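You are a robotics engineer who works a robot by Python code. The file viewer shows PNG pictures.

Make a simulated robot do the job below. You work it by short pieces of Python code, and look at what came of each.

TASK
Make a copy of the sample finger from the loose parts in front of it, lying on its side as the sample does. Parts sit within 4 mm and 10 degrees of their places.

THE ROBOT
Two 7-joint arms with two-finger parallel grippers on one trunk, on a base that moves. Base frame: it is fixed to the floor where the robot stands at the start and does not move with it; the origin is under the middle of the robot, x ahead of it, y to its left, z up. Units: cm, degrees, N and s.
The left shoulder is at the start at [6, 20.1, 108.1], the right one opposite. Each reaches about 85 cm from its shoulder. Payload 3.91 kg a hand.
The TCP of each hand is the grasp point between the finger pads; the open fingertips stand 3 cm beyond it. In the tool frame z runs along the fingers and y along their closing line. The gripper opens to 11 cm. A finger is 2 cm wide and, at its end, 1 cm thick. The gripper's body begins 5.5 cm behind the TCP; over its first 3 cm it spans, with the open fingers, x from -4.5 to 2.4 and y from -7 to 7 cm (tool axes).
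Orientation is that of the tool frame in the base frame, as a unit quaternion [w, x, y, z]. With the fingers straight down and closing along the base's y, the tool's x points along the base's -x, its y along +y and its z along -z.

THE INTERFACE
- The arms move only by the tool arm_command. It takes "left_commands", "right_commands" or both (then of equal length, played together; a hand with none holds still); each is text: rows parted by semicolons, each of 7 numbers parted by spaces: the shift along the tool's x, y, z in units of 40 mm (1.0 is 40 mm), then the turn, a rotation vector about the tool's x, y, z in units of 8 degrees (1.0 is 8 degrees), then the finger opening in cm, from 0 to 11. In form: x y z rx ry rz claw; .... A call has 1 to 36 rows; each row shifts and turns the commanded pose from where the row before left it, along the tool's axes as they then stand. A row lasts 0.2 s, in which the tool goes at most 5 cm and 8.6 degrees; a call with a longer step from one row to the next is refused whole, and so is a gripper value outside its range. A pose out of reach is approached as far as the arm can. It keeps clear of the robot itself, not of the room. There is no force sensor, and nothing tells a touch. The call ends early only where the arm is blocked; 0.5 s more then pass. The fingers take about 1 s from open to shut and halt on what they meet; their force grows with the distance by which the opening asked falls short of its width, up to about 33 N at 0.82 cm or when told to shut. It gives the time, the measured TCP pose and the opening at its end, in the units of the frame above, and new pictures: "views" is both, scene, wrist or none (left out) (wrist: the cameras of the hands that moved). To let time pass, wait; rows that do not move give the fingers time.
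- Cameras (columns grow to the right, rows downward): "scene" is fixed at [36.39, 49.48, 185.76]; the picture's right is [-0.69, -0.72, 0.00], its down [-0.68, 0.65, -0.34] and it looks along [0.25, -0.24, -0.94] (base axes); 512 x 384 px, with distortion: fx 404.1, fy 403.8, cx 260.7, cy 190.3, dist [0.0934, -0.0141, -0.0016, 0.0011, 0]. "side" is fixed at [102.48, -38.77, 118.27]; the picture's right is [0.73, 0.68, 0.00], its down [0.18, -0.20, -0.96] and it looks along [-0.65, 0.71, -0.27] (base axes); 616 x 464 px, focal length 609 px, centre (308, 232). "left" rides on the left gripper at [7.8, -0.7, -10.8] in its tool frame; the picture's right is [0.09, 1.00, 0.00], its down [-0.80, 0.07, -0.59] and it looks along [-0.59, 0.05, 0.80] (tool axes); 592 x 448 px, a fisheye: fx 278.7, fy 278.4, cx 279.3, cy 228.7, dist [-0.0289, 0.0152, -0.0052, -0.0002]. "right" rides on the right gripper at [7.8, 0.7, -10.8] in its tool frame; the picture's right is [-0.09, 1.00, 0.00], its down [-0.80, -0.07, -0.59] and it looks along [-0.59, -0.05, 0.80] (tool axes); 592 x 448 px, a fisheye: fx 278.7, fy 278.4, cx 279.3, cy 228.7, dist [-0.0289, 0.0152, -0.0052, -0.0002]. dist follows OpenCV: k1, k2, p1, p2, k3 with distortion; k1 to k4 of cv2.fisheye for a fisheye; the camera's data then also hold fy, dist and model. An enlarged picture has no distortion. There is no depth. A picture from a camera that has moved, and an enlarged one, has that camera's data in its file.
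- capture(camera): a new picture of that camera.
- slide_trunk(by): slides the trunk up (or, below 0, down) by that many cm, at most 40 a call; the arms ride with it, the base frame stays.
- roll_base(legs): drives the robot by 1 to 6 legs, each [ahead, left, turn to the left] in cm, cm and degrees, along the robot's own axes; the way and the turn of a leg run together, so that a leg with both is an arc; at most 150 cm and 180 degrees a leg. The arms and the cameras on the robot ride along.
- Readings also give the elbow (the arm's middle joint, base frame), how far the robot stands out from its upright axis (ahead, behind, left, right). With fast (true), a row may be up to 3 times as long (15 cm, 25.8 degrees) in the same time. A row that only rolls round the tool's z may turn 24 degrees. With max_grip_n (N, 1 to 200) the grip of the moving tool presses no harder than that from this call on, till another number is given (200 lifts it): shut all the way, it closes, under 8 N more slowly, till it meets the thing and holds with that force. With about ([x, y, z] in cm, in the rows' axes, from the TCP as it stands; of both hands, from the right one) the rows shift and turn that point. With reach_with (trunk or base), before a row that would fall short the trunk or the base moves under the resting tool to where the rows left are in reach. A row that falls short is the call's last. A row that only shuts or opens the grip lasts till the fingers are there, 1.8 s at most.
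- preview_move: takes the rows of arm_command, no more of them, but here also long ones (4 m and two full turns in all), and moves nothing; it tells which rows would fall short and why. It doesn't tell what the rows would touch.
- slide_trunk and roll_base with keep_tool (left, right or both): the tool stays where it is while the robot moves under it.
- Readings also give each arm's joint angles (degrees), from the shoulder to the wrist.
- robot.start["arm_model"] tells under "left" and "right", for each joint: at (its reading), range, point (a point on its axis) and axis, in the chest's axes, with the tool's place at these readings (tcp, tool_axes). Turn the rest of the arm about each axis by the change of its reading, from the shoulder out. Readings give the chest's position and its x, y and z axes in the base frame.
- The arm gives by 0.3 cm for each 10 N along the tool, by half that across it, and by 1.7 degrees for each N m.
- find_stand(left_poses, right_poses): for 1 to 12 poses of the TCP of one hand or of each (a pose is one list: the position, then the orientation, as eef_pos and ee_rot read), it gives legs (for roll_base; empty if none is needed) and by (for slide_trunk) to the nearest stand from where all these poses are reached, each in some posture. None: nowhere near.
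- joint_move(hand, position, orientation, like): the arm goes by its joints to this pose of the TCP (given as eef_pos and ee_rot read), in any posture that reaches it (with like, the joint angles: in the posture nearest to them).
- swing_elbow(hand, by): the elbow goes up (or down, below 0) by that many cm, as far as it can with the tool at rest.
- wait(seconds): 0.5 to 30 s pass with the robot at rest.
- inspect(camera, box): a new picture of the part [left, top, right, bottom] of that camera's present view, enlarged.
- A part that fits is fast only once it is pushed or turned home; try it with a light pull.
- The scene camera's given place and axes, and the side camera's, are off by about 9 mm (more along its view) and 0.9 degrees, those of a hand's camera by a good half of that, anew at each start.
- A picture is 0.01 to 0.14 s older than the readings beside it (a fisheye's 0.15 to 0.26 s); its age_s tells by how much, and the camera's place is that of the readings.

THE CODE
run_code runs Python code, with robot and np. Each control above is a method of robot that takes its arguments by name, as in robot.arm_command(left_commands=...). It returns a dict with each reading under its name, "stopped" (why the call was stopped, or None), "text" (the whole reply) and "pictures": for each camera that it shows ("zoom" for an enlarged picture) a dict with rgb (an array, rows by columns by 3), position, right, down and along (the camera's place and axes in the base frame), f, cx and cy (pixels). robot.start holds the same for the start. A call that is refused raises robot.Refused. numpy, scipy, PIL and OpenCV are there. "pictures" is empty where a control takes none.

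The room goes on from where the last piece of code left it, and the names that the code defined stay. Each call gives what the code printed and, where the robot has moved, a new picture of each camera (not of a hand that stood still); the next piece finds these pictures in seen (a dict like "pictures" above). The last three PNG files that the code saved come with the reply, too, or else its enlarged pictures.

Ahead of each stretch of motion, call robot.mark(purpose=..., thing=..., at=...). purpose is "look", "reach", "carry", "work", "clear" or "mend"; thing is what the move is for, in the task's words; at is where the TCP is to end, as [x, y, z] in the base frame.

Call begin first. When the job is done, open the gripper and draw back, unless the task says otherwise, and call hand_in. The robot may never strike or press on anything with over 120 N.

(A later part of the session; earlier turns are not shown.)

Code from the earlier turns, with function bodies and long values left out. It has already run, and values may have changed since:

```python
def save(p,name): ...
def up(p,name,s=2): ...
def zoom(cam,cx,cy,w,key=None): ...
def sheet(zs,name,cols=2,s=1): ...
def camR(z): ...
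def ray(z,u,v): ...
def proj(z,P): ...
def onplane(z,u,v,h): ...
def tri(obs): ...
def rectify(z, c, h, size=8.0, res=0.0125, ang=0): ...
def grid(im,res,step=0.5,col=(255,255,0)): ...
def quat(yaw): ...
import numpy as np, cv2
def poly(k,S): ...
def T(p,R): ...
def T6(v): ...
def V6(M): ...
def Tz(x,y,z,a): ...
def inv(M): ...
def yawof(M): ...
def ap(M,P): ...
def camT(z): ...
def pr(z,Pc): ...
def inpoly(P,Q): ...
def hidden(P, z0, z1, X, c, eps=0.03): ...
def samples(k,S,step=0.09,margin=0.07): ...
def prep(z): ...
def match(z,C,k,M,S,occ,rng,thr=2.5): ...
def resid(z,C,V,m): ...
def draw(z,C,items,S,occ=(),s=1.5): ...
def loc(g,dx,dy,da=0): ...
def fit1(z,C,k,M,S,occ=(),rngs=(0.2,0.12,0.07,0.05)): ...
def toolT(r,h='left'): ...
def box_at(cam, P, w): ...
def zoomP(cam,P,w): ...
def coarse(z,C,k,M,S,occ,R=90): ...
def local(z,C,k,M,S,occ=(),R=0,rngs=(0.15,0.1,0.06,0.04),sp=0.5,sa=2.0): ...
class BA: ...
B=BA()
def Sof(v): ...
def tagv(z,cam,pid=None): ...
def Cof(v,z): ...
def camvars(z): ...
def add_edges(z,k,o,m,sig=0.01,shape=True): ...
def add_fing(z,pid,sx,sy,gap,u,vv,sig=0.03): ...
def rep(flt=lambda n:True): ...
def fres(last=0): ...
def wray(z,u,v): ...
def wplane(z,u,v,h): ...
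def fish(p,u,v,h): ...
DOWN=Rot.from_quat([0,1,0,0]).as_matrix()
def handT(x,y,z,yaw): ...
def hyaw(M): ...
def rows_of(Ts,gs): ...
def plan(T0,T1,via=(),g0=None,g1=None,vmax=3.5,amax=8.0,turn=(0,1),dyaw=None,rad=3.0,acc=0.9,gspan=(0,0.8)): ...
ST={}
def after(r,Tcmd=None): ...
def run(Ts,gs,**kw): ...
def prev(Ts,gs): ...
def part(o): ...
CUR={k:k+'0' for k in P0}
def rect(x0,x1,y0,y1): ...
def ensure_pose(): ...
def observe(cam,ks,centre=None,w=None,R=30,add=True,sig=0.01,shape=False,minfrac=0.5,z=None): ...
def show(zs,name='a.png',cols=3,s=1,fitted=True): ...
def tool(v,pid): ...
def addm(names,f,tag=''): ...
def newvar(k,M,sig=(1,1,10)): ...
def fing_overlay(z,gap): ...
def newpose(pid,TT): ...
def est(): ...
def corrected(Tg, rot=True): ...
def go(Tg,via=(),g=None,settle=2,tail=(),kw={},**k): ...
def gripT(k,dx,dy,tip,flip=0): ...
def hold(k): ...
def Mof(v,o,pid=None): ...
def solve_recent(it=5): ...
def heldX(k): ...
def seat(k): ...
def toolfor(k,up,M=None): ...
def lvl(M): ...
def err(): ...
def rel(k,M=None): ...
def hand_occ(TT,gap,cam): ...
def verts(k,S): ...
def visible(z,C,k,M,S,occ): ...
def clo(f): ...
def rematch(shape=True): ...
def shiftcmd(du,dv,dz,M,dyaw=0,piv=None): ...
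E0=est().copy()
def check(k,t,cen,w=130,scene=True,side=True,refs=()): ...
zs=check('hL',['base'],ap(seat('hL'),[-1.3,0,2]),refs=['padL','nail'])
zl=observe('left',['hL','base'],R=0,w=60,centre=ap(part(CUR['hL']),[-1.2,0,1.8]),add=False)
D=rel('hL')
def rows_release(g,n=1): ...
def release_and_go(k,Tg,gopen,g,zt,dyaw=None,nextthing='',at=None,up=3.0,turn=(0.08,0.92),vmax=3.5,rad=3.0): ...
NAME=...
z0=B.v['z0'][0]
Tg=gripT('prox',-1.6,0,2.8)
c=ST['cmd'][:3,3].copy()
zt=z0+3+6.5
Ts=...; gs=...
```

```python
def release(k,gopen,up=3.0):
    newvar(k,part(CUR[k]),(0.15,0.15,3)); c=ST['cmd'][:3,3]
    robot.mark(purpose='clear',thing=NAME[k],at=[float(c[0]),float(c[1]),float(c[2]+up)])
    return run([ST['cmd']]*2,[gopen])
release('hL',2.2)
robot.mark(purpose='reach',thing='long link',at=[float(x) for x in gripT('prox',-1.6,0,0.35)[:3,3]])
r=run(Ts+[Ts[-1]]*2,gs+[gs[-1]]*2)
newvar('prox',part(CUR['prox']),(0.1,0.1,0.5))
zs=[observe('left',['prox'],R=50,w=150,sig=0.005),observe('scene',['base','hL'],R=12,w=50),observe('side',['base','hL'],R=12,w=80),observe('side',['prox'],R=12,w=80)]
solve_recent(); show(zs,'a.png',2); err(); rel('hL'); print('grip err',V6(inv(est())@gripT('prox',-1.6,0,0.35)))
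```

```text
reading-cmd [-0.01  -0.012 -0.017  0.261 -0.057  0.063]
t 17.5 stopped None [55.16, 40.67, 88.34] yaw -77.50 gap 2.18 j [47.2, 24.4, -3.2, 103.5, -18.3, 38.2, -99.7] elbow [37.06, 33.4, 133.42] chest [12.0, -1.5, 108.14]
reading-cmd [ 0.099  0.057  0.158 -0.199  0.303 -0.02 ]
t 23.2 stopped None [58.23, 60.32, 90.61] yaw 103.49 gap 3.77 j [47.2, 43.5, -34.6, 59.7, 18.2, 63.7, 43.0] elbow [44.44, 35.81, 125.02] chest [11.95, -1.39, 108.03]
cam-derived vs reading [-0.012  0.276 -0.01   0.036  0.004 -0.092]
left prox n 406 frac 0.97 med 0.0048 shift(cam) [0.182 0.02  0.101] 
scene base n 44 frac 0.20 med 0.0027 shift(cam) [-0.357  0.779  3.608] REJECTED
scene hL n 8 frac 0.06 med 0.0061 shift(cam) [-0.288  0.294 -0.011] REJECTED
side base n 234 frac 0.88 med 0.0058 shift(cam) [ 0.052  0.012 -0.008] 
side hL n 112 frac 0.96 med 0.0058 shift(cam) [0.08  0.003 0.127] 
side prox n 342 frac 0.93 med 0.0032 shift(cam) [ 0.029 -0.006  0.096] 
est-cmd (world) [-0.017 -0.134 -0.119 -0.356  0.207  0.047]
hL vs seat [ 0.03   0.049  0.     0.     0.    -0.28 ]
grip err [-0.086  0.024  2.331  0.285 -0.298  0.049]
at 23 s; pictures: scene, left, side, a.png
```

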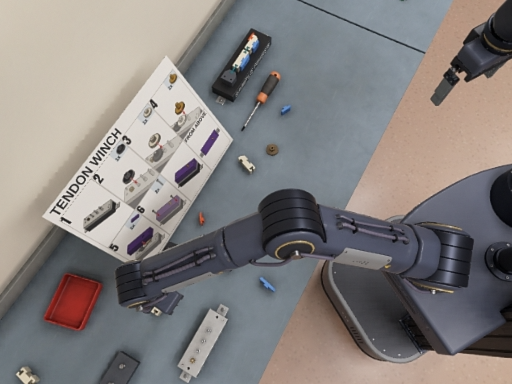

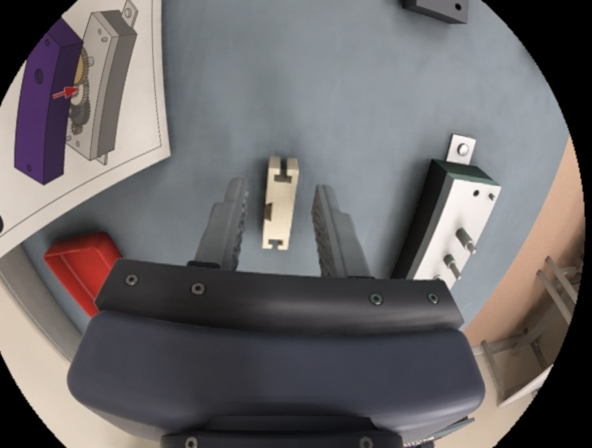

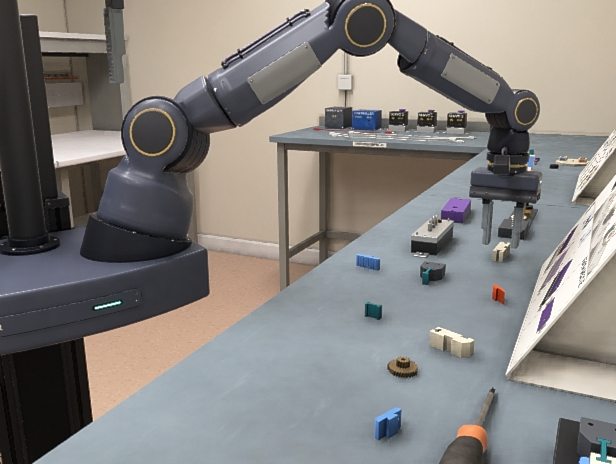

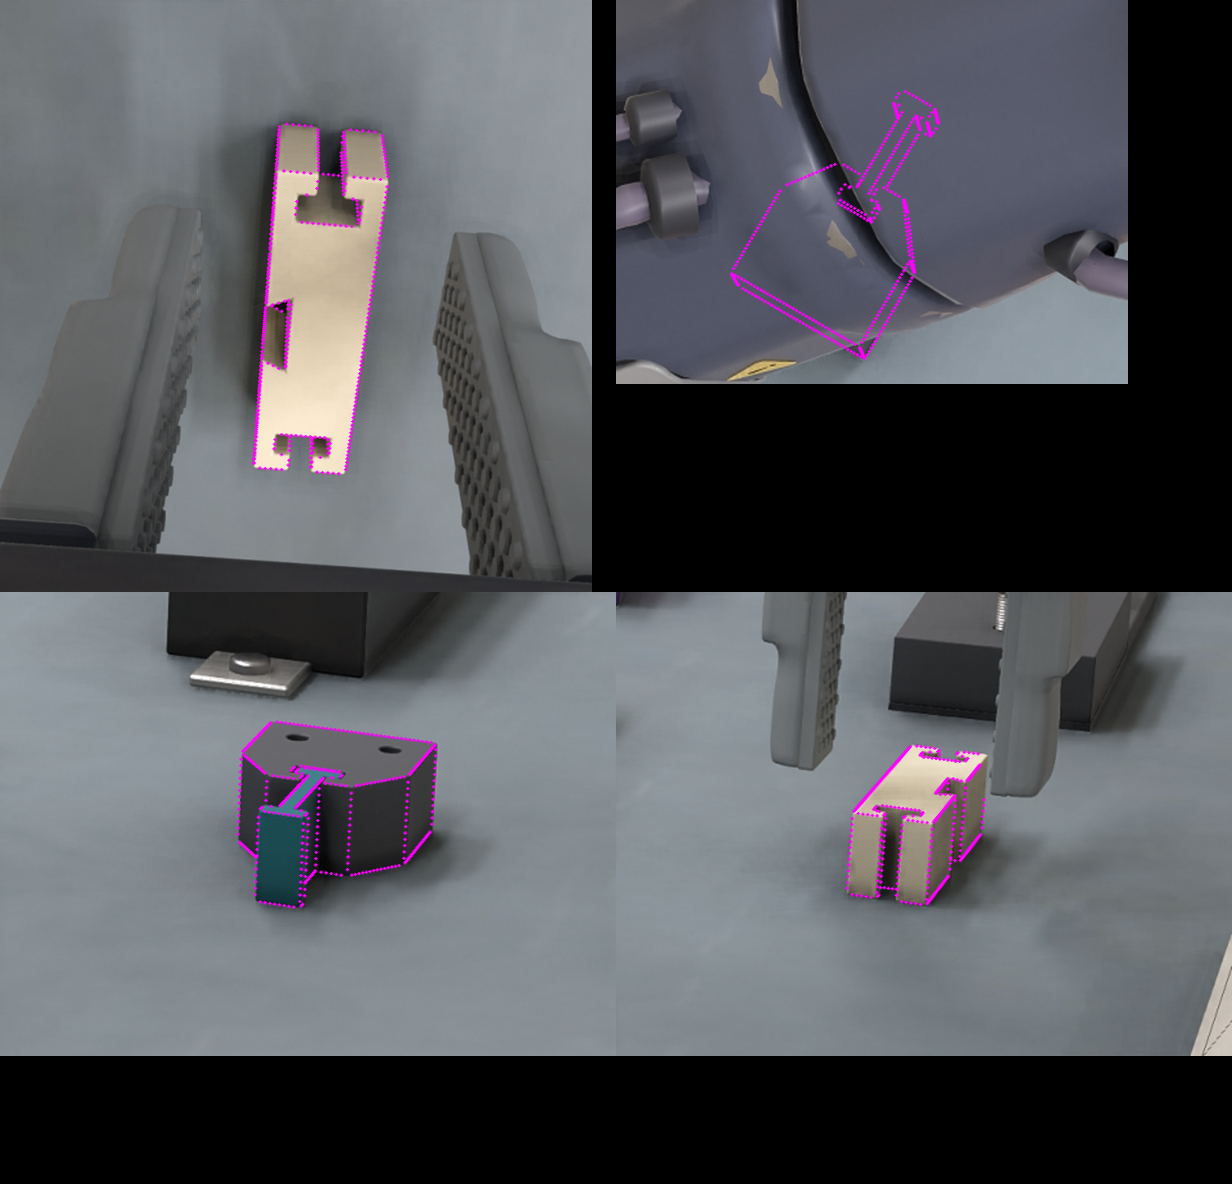

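```python
def on_table(k):
    o=CUR[k]; pid=ST['pid']
    def f(v):
        M=Mof(v,o,pid); return np.array([(M[2,3]-v['z0'][0])/0.02,M[2,0]/0.006,M[2,1]/0.008]),3
    B.add([o,pid,'z0'],f,('tab',pid,'fing',1))
def gocmd(Tg): # position corrected by the present error, orientation as wanted
    return corrected(Tg,rot=False)
r=go(gocmd(gripT('prox',-1.6,0,0.4)),g=3.0,vmax=1.2,acc=0.6,tail=[None,0.0],settle=2,kw=dict(max_grip_n=15))
hold('prox'); on_table('prox')
zs=[observe('left',['prox'],R=30,w=150,sig=0.005),observe('side',['prox'],R=12,w=80)]
solve_recent(); show(zs,'a.png',2); err(); print('held',V6(heldX('prox')@T(np.array([-1.6,0,0]),DOWN)),'world',V6(part(CUR['prox'])))
```

```text
reading-cmd [ 0.161  0.111  0.056 -0.09   0.071 -0.093]
t 26.0 stopped None [58.14, 60.31, 88.43] yaw 103.56 gap 1.78 j [47.9, 45.4, -33.9, 60.3, 18.9, 60.9, 42.5] elbow [44.72, 36.29, 124.51] chest [11.95, -1.39, 108.03]
cam-derived vs reading [-0.1    0.215  0.065  0.11   0.039  0.083]
left prox n 358 frac 0.96 med 0.0059 shift(cam) [0.162 0.057 0.15 ] 
side prox n 192 frac 0.91 med 0.0050 shift(cam) [ 0.025 -0.028  0.125] 
est-cmd (world) [-0.072 -0.095 -0.08  -0.065 -0.009  0.024]
held [-0.081 -0.005  3.452  0.331 -0.263  0.153] world [ 57.756  62.03   84.959  -0.053  -0.434 103.335]
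at 26 s; pictures: scene, left, side, a.png
```

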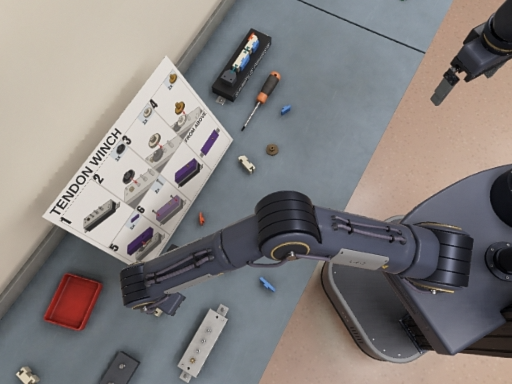

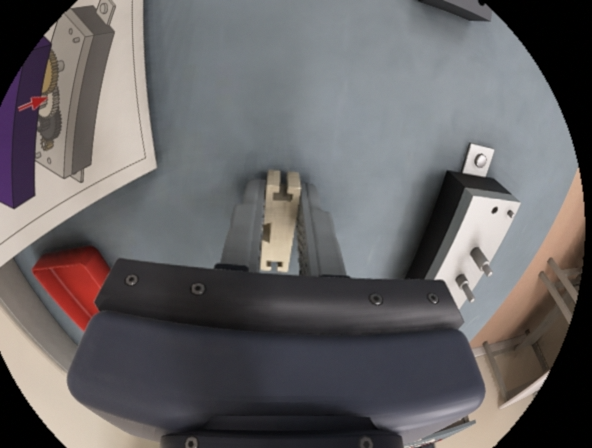

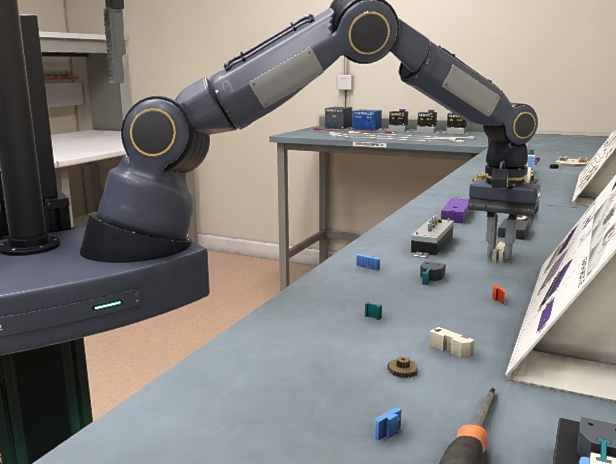

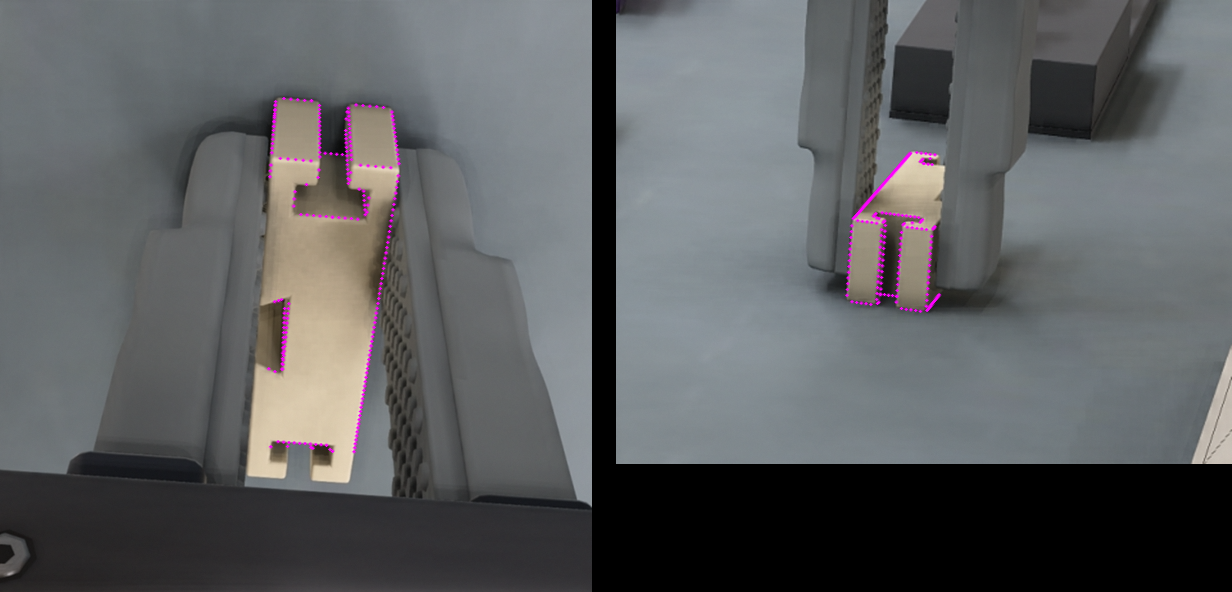

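```python
def carry(k,gap=0.4,dyaw=None,lift=3.2,bias=(-0.06,-0.12,-0.08),**kk):
    S=Sof(B.v); Tg=lvl(toolfor(k,S['h']+gap)); Tg[:3,3]-=bias
    robot.mark(purpose='carry',thing=NAME[k],at=[float(x) for x in toolfor(k,0)[:3,3]])
    c=ST['cmd'][:3,3]; zt=Tg[2,3]+lift
    if dyaw=='neg': dyaw=-((hyaw(ST['cmd'])-hyaw(Tg))%360)
    a=dict(rad=2.4,turn=(0.12,0.88),vmax=3.0,amax=8.4); a.update(kk)
    return go(Tg,via=[[c[0],c[1],zt],[Tg[0,3],Tg[1,3],zt]],dyaw=dyaw,**a)
r=carry('prox',dyaw='neg')
cen=ap(seat('prox'),[-2.8,0,2])
zs=[observe('left',['prox','hL','base'],R=25,w=170,sig=0.005,centre=cen),observe('side',['prox','hL','base'],R=15,w=90,centre=cen),observe('scene',['base','hL'],R=0,w=50,centre=cen)]
observe('left',['padL'],R=40);observe('left',['nail'],R=40)
solve_recent(); err()
zl=observe('left',['prox','hL'],R=0,w=70,centre=cen,sig=0.005); solve_recent()
def joint(k,pt):
    D=rel(k); e=ap(D,pt)-pt; print('joint offset (u,v,z)',e); return e
show(zs+[zl],'a.png',2); joint('prox',np.array([-2.46,0,0])); rel('hL')
```

```text
reading-cmd [ 0.12  -0.239  0.061  0.092 -0.069 -0.152]
t 31.9 stopped None [55.23, 40.12, 90.8] yaw -73.74 gap 1.78 j [45.5, 21.1, -2.9, 103.8, -18.7, 41.5, -94.5] elbow [35.86, 32.7, 134.7] chest [11.93, -1.44, 108.03]
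cam-derived vs reading [-0.167  0.269  0.026  0.076  0.094 -0.145]
left prox n 233 frac 0.89 med 0.0066 shift(cam) [-0.013 -0.018  0.046] 
left hL n 116 frac 0.96 med 0.0073 shift(cam) [-0.054 -0.067  0.038] 
left base n 133 frac 0.96 med 0.0042 shift(cam) [-0.019 -0.039 -0.058] 
side prox n 277 frac 0.95 med 0.0042 shift(cam) [-0.026  0.009  0.014] 
side hL n 40 frac 0.89 med 0.0039 shift(cam) [ 0.006  0.005 -0.004] 
side base n 103 frac 0.82 med 0.0041 shift(cam) [0.074 0.023 0.066] 
scene base n 93 frac 0.81 med 0.0072 shift(cam) [-0.045 -0.036 -0.057] 
scene hL n 54 frac 0.90 med 0.0020 shift(cam) [-0.012  0.011 -0.001] 
left padL n 227 frac 0.94 med 0.0047 shift(cam) [-0.087 -0.026 -0.025] 
left nail n 159 frac 0.95 med 0.0020 shift(cam) [-0.068 -0.069 -0.015] 
est-cmd (world) [-0.014 -0.054 -0.105 -0.214 -0.075  0.28 ]
left prox n 142 frac 0.97 med 0.0045 shift(cam) [ 0.003 -0.    -0.028] 
left hL n 104 frac 1.00 med 0.0061 shift(cam) [-0.006 -0.001 -0.017] 
prox vs seat [-0.021  0.057  2.365 -0.146 -0.492  0.48 ]
joint offset (u,v,z) [-0.021  0.036  2.344]
hL vs seat [ 0.016  0.029  0.     0.     0.    -0.756]
at 32 s; pictures: scene, left, side, a.png
```

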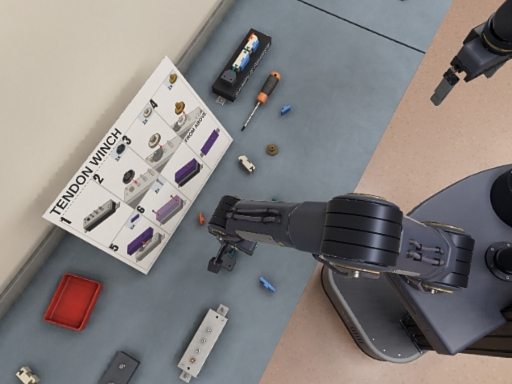

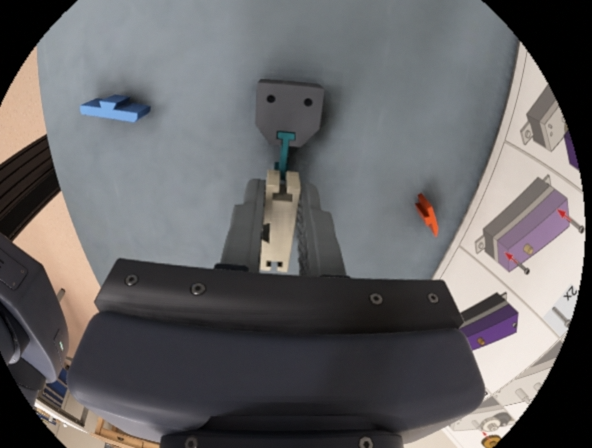

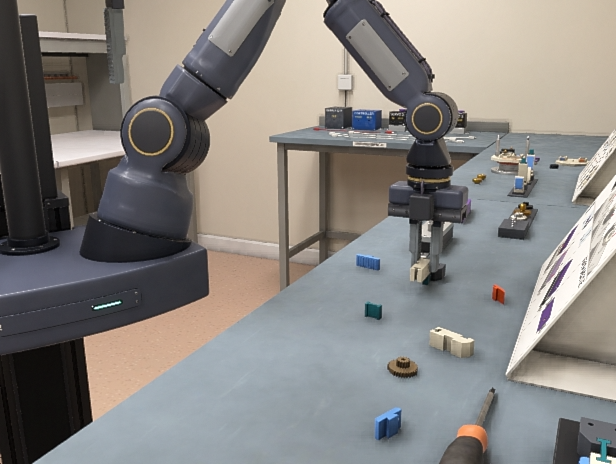

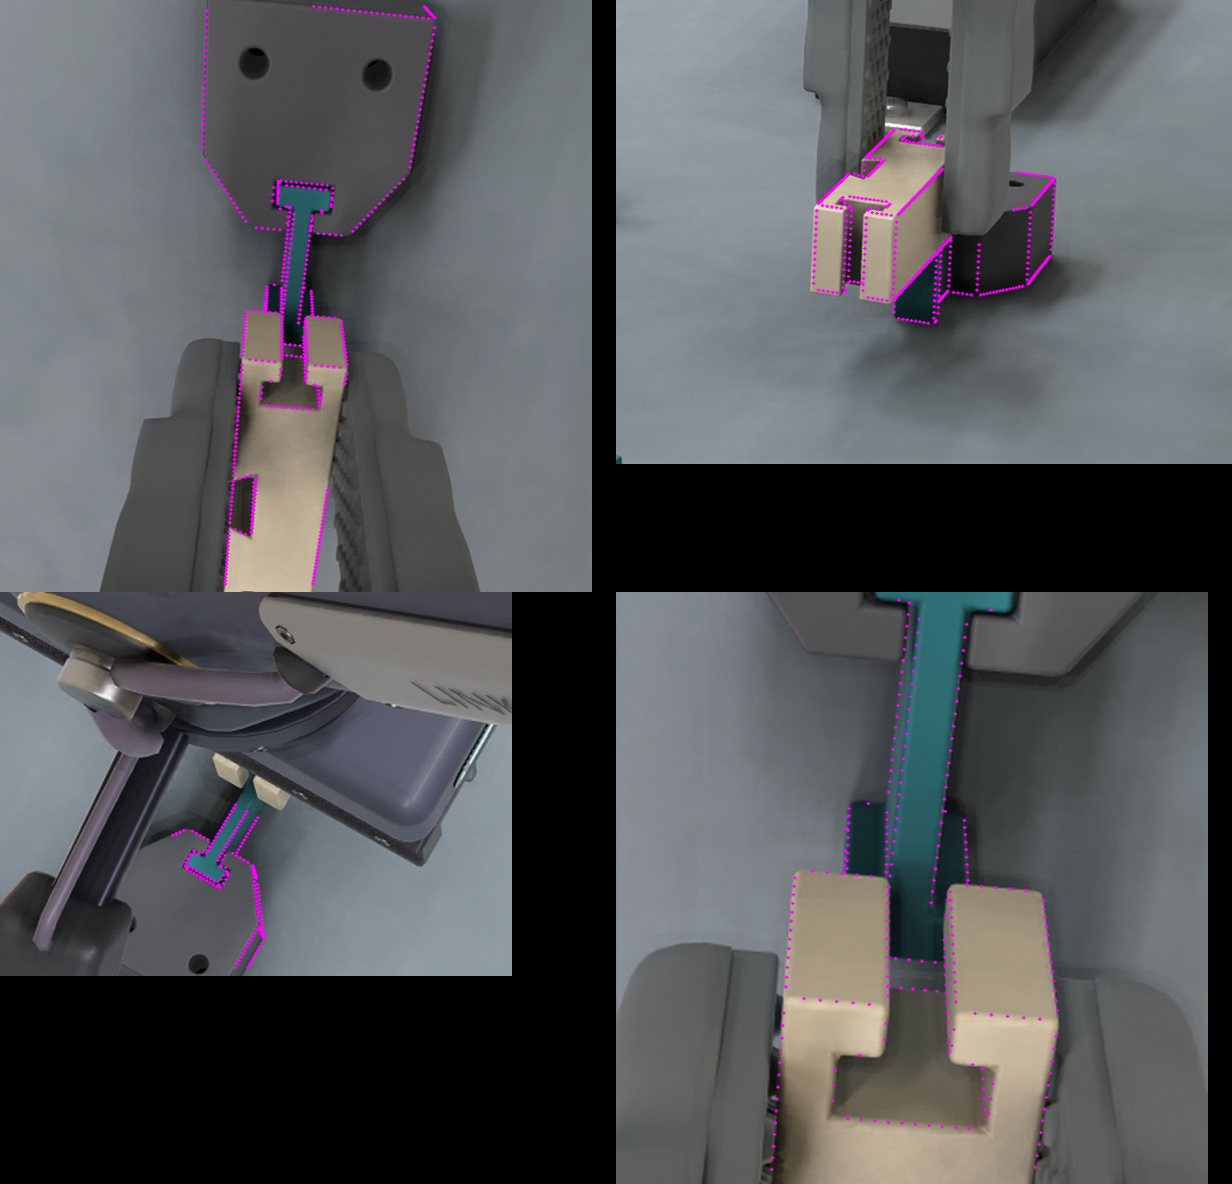

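```python
JP={'prox':np.array([-2.46,0,0]),'hS':np.array([-0.93,0,0]),'dist':np.array([-1.97,0,0]),'padL':np.array([0,0.2,0]),'padS':np.array([0,0.2,0]),'nail':np.array([0,-0.2,0])}
TG={'prox':['hL','base'],'hS':['prox'],'dist':['hS','prox'],'padL':['prox'],'padS':['dist'],'nail':['dist']}
def look(k,refs=(),w=150,R=12,extra=(),scene=False):
    cen=ap(seat(k),JP[k]+[0,0,2]); ks=[k]+TG[k]+list(extra)
    zs=[observe('left',ks,R=R,w=w,sig=0.005,centre=cen,minfrac=0.45),observe('side',ks,R=min(R,12),w=90,centre=cen)]
    if scene: zs.append(observe('scene',ks,R=0,w=50,centre=cen,minfrac=0.6))
    for q in refs: observe('left',[q],R=30)
    solve_recent(4)
    zs.append(observe('left',[k]+TG[k][:1],R=0,w=70,centre=cen,sig=0.005)); solve_recent(3); err()
    show(zs,'a.png',2); return joint(k,JP[k])
def step(k,e,ztarget,gain=1.0,vmax=0.3,dyaw=0):
    M=seat(k); dz=ztarget-e[2]; piv=ap(part(CUR[k]),JP[k])
    Tg=shiftcmd(-gain*e[0],-gain*e[1],dz,M,dyaw,piv)
    via=[Tg[:3,3]-[0,0,dz+0.06]] if dz<-0.45 and np.hypot(e[0],e[1])*gain>0.02 else []
    return go(Tg,via=via,vmax=vmax,acc=0.3,turn=(0,0.3) if via else (0,1))
e=joint('prox',JP['prox']); r=step('prox',e,1.96+0.10,0.8)
e=look('prox',refs=['padL','nail'])
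```

```text
prox vs seat [-0.021  0.057  2.365 -0.146 -0.492  0.48 ]
joint offset (u,v,z) [-0.021  0.036  2.344]
reading-cmd [-0.143  0.     0.097  0.092 -0.069 -0.152]
t 32.9 stopped None [55.51, 39.91, 90.48] yaw -73.74 gap 1.78 j [45.4, 21.5, -2.9, 103.8, -18.8, 41.2, -94.2] elbow [36.1, 32.77, 134.73] chest [11.93, -1.43, 108.03]
cam-derived vs reading [-0.058  0.071 -0.162  0.098  0.036  0.006]
left prox n 234 frac 0.94 med 0.0065 shift(cam) [-0.005 -0.014  0.061] 
left hL n 109 frac 0.93 med 0.0069 shift(cam) [-0.078  0.12   0.048] 
left base n 92 frac 0.93 med 0.0029 shift(cam) [-0.05   0.154 -0.06 ] 
side prox n 303 frac 0.97 med 0.0052 shift(cam) [0.053 0.12  0.077] 
side hL n 35 frac 0.81 med 0.0035 shift(cam) [0.015 0.005 0.01 ] 
side base n 103 frac 0.82 med 0.0059 shift(cam) [0.063 0.022 0.115] 
left padL n 228 frac 0.94 med 0.0051 shift(cam) [-0.109  0.111 -0.012] 
left nail n 155 frac 0.93 med 0.0024 shift(cam) [-0.101  0.133  0.029] 
left prox n 153 frac 0.98 med 0.0041 shift(cam) [ 0.013  0.005 -0.038] 
left hL n 88 frac 1.00 med 0.0052 shift(cam) [-0.006  0.032 -0.25 ] 
est-cmd (world) [ 0.033 -0.073 -0.068  0.099 -0.148  0.332]
prox vs seat [ 0.014  0.065  2.102 -0.063 -0.199  0.291]
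joint offset (u,v,z) [0.014 0.052 2.094]
at 33 s; pictures: scene, side, a.png
```

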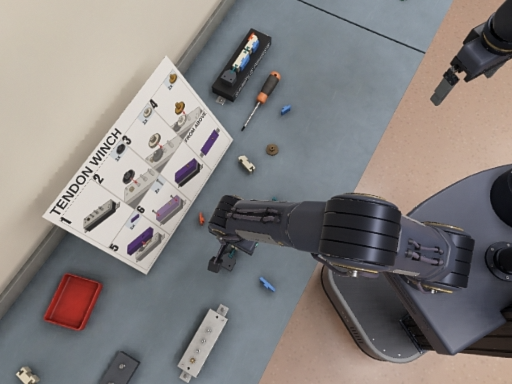

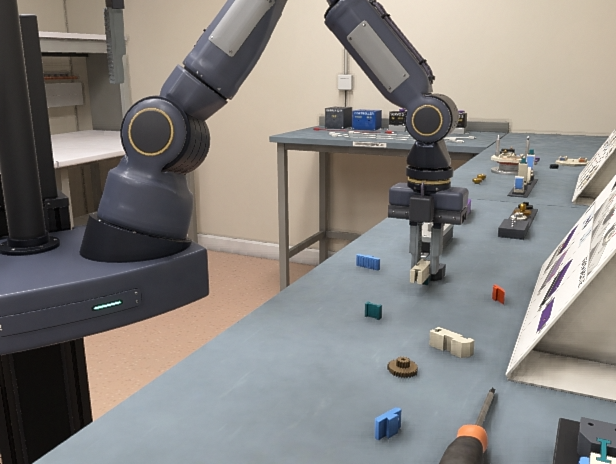

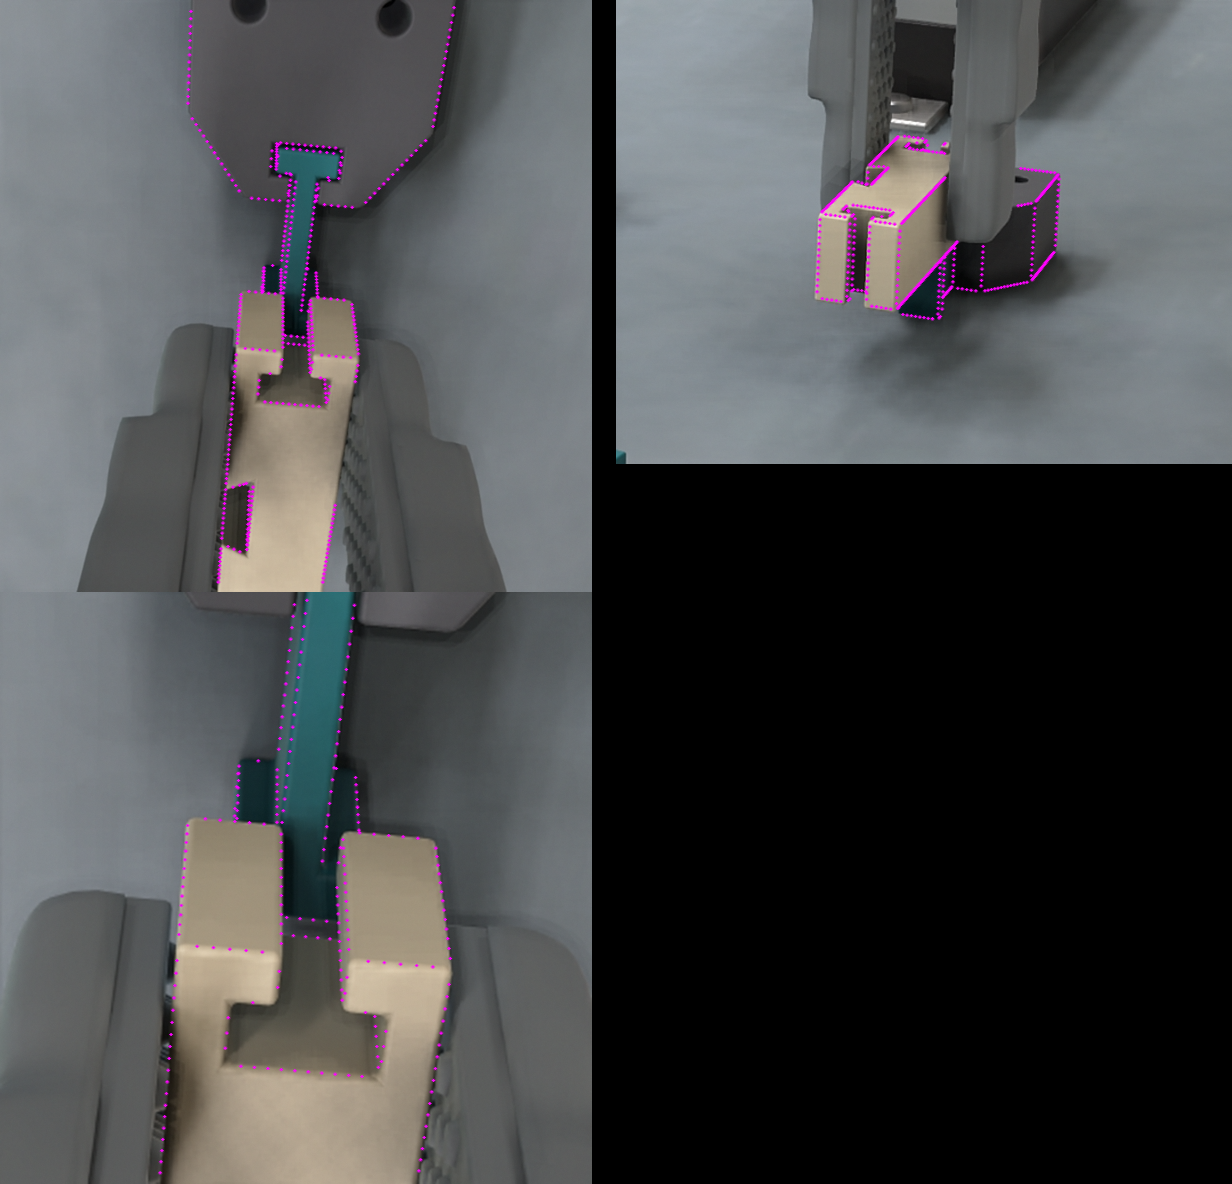

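```python
r=step('prox',e,1.35,1.0,vmax=0.25)
newvar('hL',part(CUR['hL']),(0.08,0.08,2)); newvar('base',part(CUR['base']),(0.05,0.05,1))
e=look('prox',refs=['padL','nail'])
```

```text
reading-cmd [-0.139 -0.119 -0.117  0.092 -0.069 -0.152]
t 34.3 stopped None [55.34, 39.88, 89.95] yaw -73.74 gap 1.78 j [45.6, 22.2, -3.1, 104.1, -18.9, 40.1, -94.1] elbow [36.39, 32.64, 134.42] chest [11.93, -1.43, 108.03]
cam-derived vs reading [-0.021  0.179  0.196 -0.083  0.04  -0.07 ]
left prox n 240 frac 0.96 med 0.0066 shift(cam) [-0.002 -0.009  0.012] 
left hL n 106 frac 0.95 med 0.0052 shift(cam) [-0.063 -0.091  0.184] 
left base n 75 frac 0.97 med 0.0031 shift(cam) [-0.055 -0.088  0.097] 
side prox n 275 frac 0.96 med 0.0047 shift(cam) [-0.027 -0.13  -0.04 ] 
side hL fail
side base n 106 frac 0.82 med 0.0063 shift(cam) [0.015 0.02  0.044] 
left padL n 231 frac 0.95 med 0.0051 shift(cam) [-0.056 -0.14   0.124] 
left nail n 154 frac 0.92 med 0.0021 shift(cam) [-0.056 -0.113  0.122] 
left prox n 155 frac 0.99 med 0.0050 shift(cam) [ 0.023  0.005 -0.041] 
left hL n 83 frac 0.99 med 0.0048 shift(cam) [-0.004  0.068 -0.463] 
est-cmd (world) [ 0.022 -0.164  0.06   0.032 -0.182  0.34 ]
prox vs seat [ 0.028 -0.016  1.488 -0.107 -0.27  -0.153]
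joint offset (u,v,z) [ 0.028 -0.01   1.476]
at 34 s; pictures: scene, left, side, a.png
```

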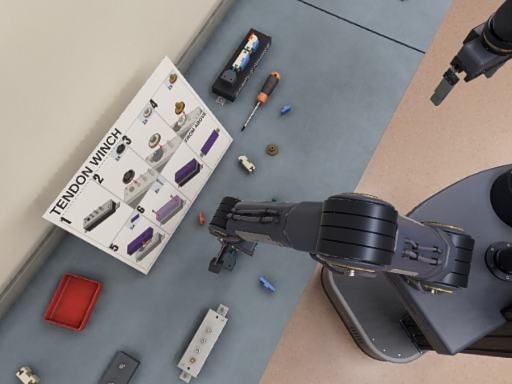

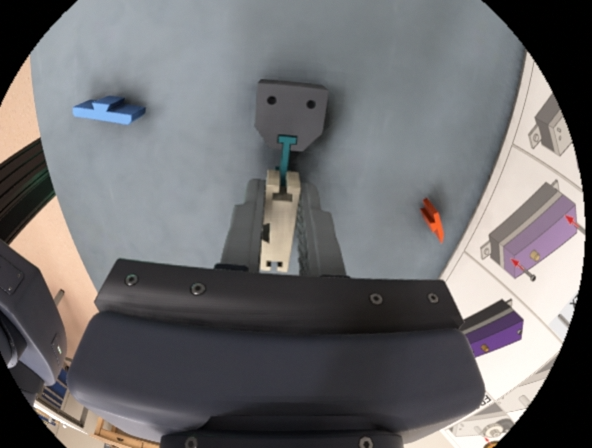

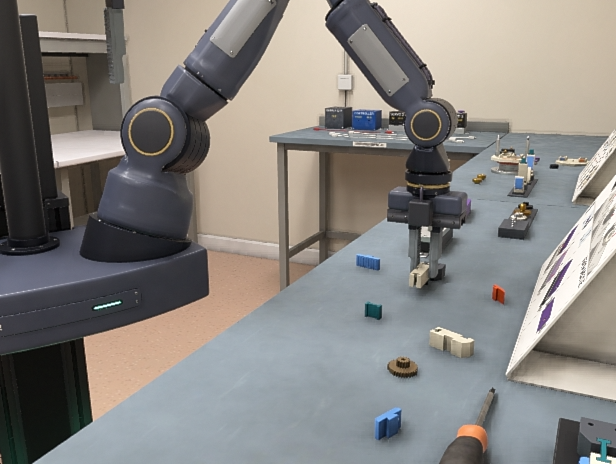

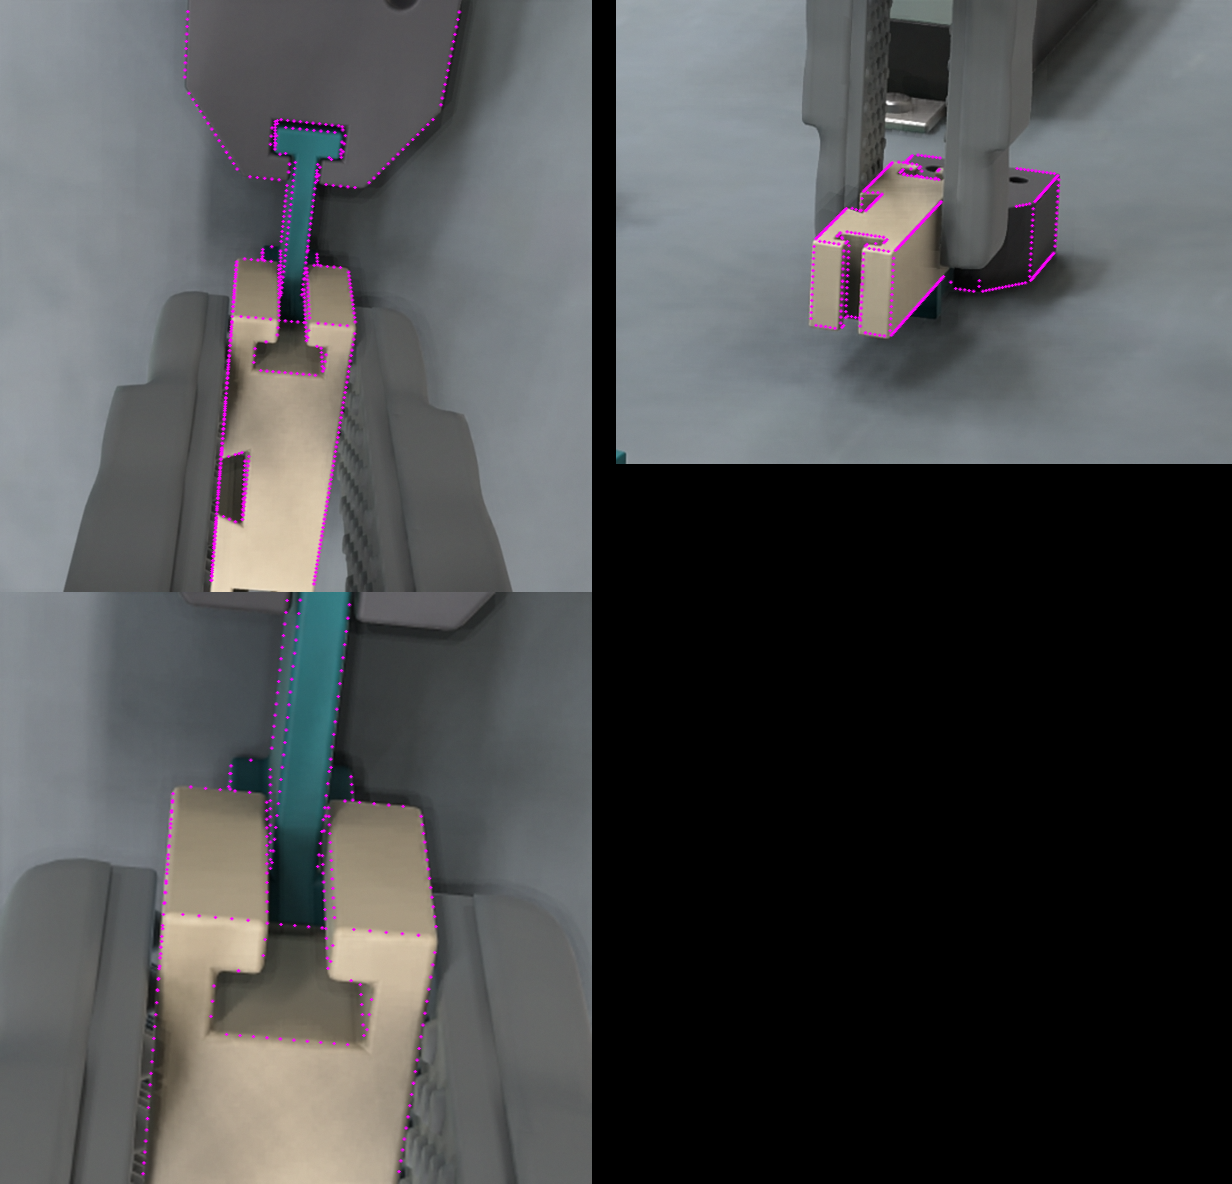

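```python
r=go(shiftcmd(-0.02,0.0,-1.46,seat('prox')),vmax=0.5,acc=0.4)
newvar('hL',part(CUR['hL']),(0.1,0.1,2)); newvar('base',part(CUR['base']),(0.1,0.1,1.5))
e=look('prox',refs=['padL','nail']); rel('hL')
```

```text
reading-cmd [-0.107 -0.156 -0.027 -0.    -0.    -0.152]
t 35.6 stopped None [55.29, 39.92, 88.4] yaw -73.74 gap 1.78 j [46.0, 24.1, -3.4, 104.2, -19.2, 37.8, -94.0] elbow [37.25, 33.14, 133.66] chest [11.91, -1.35, 108.08]
cam-derived vs reading [-0.044  0.208 -0.091 -0.044 -0.001 -0.042]
left prox n 252 frac 0.98 med 0.0059 shift(cam) [ 0.004 -0.003 -0.027] 
left hL n 103 frac 0.83 med 0.0100 shift(cam) [ 0.007  0.079 -0.24 ] 
left base n 80 frac 0.86 med 0.0035 shift(cam) [ 0.039  0.075 -0.082] 
side prox n 263 frac 0.95 med 0.0036 shift(cam) [-0.011  0.04   0.038] 
side hL n 36 frac 0.95 med 0.0054 shift(cam) [ 0.007 -0.026  0.013] 
side base n 123 frac 0.85 med 0.0037 shift(cam) [0.071 0.018 0.133] 
left padL n 235 frac 0.97 med 0.0060 shift(cam) [ 0.02   0.033 -0.04 ] 
left nail n 156 frac 0.94 med 0.0023 shift(cam) [ 0.023  0.041 -0.01 ] 
left prox n 174 frac 0.99 med 0.0057 shift(cam) [ 0.007  0.012 -0.056] 
left hL n 73 frac 0.68 med 0.0074 shift(cam) [-0.002  0.17  -1.428] 
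est-cmd (world) [-0.034 -0.139  0.032  0.052 -0.051  0.266]
prox vs seat [-0.032  0.062  0.002 -0.199 -0.184  1.457]
joint offset (u,v,z) [-0.031 -0.001 -0.006]
hL vs seat [ 0.016 -0.04   0.     0.     0.    -1.491]
at 36 s; pictures: scene, left, side, a.png
```

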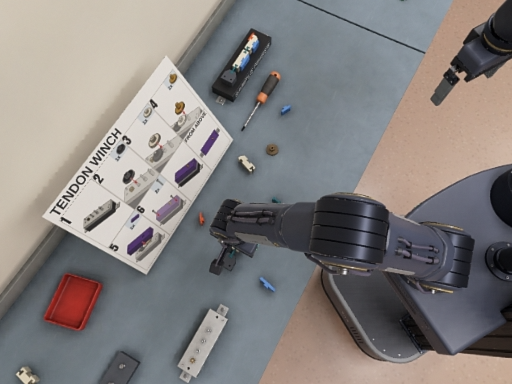

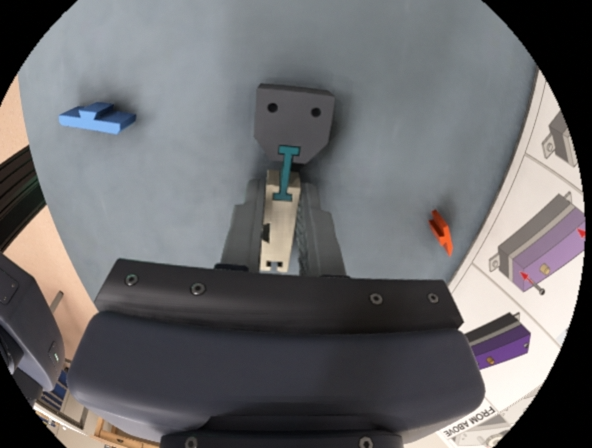

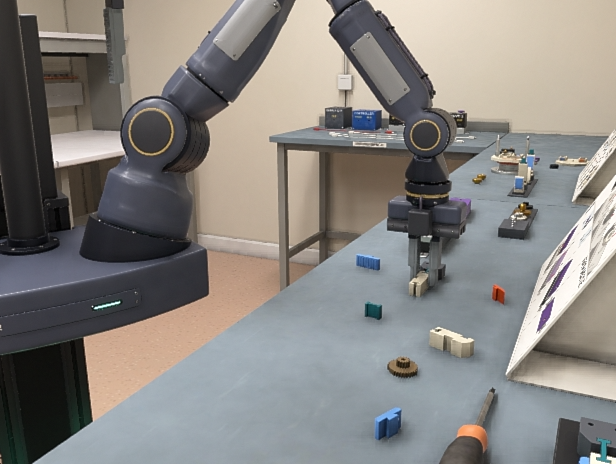

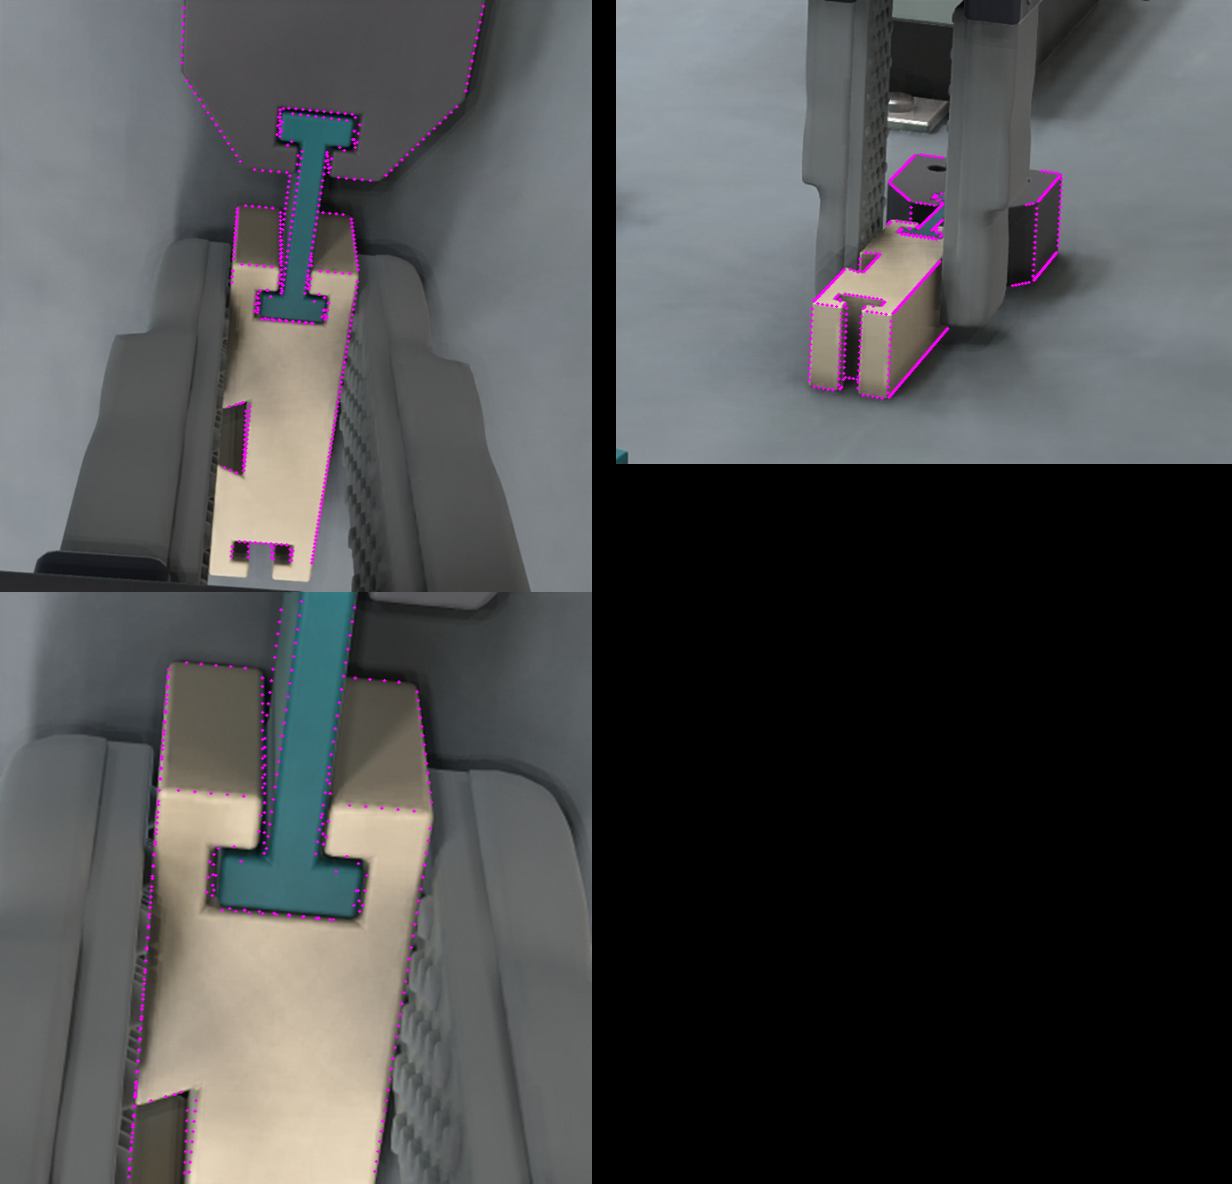

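```python
def reach(k,dx,dy,tip,g,zt=6.0,above=2.8,dyaw=None,bias=(-0.03,-0.11,-0.06),**kk):
    z0=B.v['z0'][0]; Tg=gripT(k,dx,dy,above); Tg[:3,3]-=bias
    robot.mark(purpose='reach',thing=NAME[k],at=[float(x) for x in gripT(k,dx,dy,tip)[:3,3]])
    c=ST['cmd'][:3,3].copy(); zt=z0+3+zt
    a=dict(rad=2.8,turn=(0.15,0.9),vmax=3.3,amax=8.4,gspan=(0.25,0.8)); a.update(kk)
    return go(Tg,via=[[c[0],c[1],zt],[Tg[0,3],Tg[1,3],zt]],g=g,dyaw=dyaw,**a)
release('prox',3.0)
r=reach('hS',1.05,0,0.35,2.6)
newvar('hS',part(CUR['hS']),(0.1,0.1,0.5))
zs=[observe('left',['hS'],R=50,w=100,sig=0.005),observe('scene',['base','hL','prox'],R=8,w=80),observe('side',['base','hL','prox'],R=8,w=90),observe('side',['hS'],R=12,w=80),observe('left',['prox','hL'],R=30,w=120)]
solve_recent(); show(zs,'a.png',3); err(); rel('hL'); rel('prox'); print('grip err',V6(inv(est())@gripT('hS',1.05,0,0.35)))
```

```text
reading-cmd [-0.133 -0.247  0.063  0.092 -0.069 -0.152]
t 36.7 stopped None [55.21, 39.87, 88.31] yaw -73.74 gap 2.96 j [46.0, 24.3, -3.4, 104.3, -19.3, 37.7, -94.0] elbow [37.09, 33.19, 133.82] chest [11.92, -1.33, 108.08]
reading-cmd [-0.004 -0.157  0.048 -0.016  0.229  0.217]
t 40.2 stopped None [57.89, 24.96, 90.78] yaw 7.57 gap 2.56 j [12.8, 23.2, -15.2, 112.8, -20.0, 37.4, 11.2] elbow [38.83, 26.28, 136.18] chest [11.93, -1.38, 108.08]
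cam-derived vs reading [ 0.108  0.175 -0.07   0.016 -0.084 -0.074]
left hS n 168 frac 0.99 med 0.0051 shift(cam) [ 0.041 -0.071 -0.073] 
scene base n 223 frac 0.79 med 0.0054 shift(cam) [-0.    -0.012 -0.145] 
scene hL n 96 frac 0.83 med 0.0064 shift(cam) [ 0.035 -0.076 -0.45 ] 
scene prox n 368 frac 0.86 med 0.0048 shift(cam) [-0.013 -0.029 -0.348] 
side base n 210 frac 0.89 med 0.0054 shift(cam) [0.022 0.017 0.152] 
side hL n 60 frac 0.86 med 0.0067 shift(cam) [0.036 0.011 0.037] 
side prox n 347 frac 0.97 med 0.0032 shift(cam) [ 0.042 -0.014  0.097] 
side hS n 110 frac 0.98 med 0.0052 shift(cam) [0.024 0.018 0.212] 
left prox n 354 frac 0.91 med 0.0037 shift(cam) [ 0.069 -0.05   0.072] 
left hL n 76 frac 0.96 med 0.0054 shift(cam) [-0.074 -0.047 -0.04 ] 
est-cmd (world) [-0.039 -0.086  0.019  0.04   0.262 -0.042]
hL vs seat [ 0.02  -0.043  0.     0.     0.    -1.166]
prox vs seat [-0.066  0.047  0.     0.     0.     1.104]
grip err [ 0.003  0.011  2.529  0.075 -0.254 -0.064]
at 40 s; pictures: scene, left, side, a.png
```

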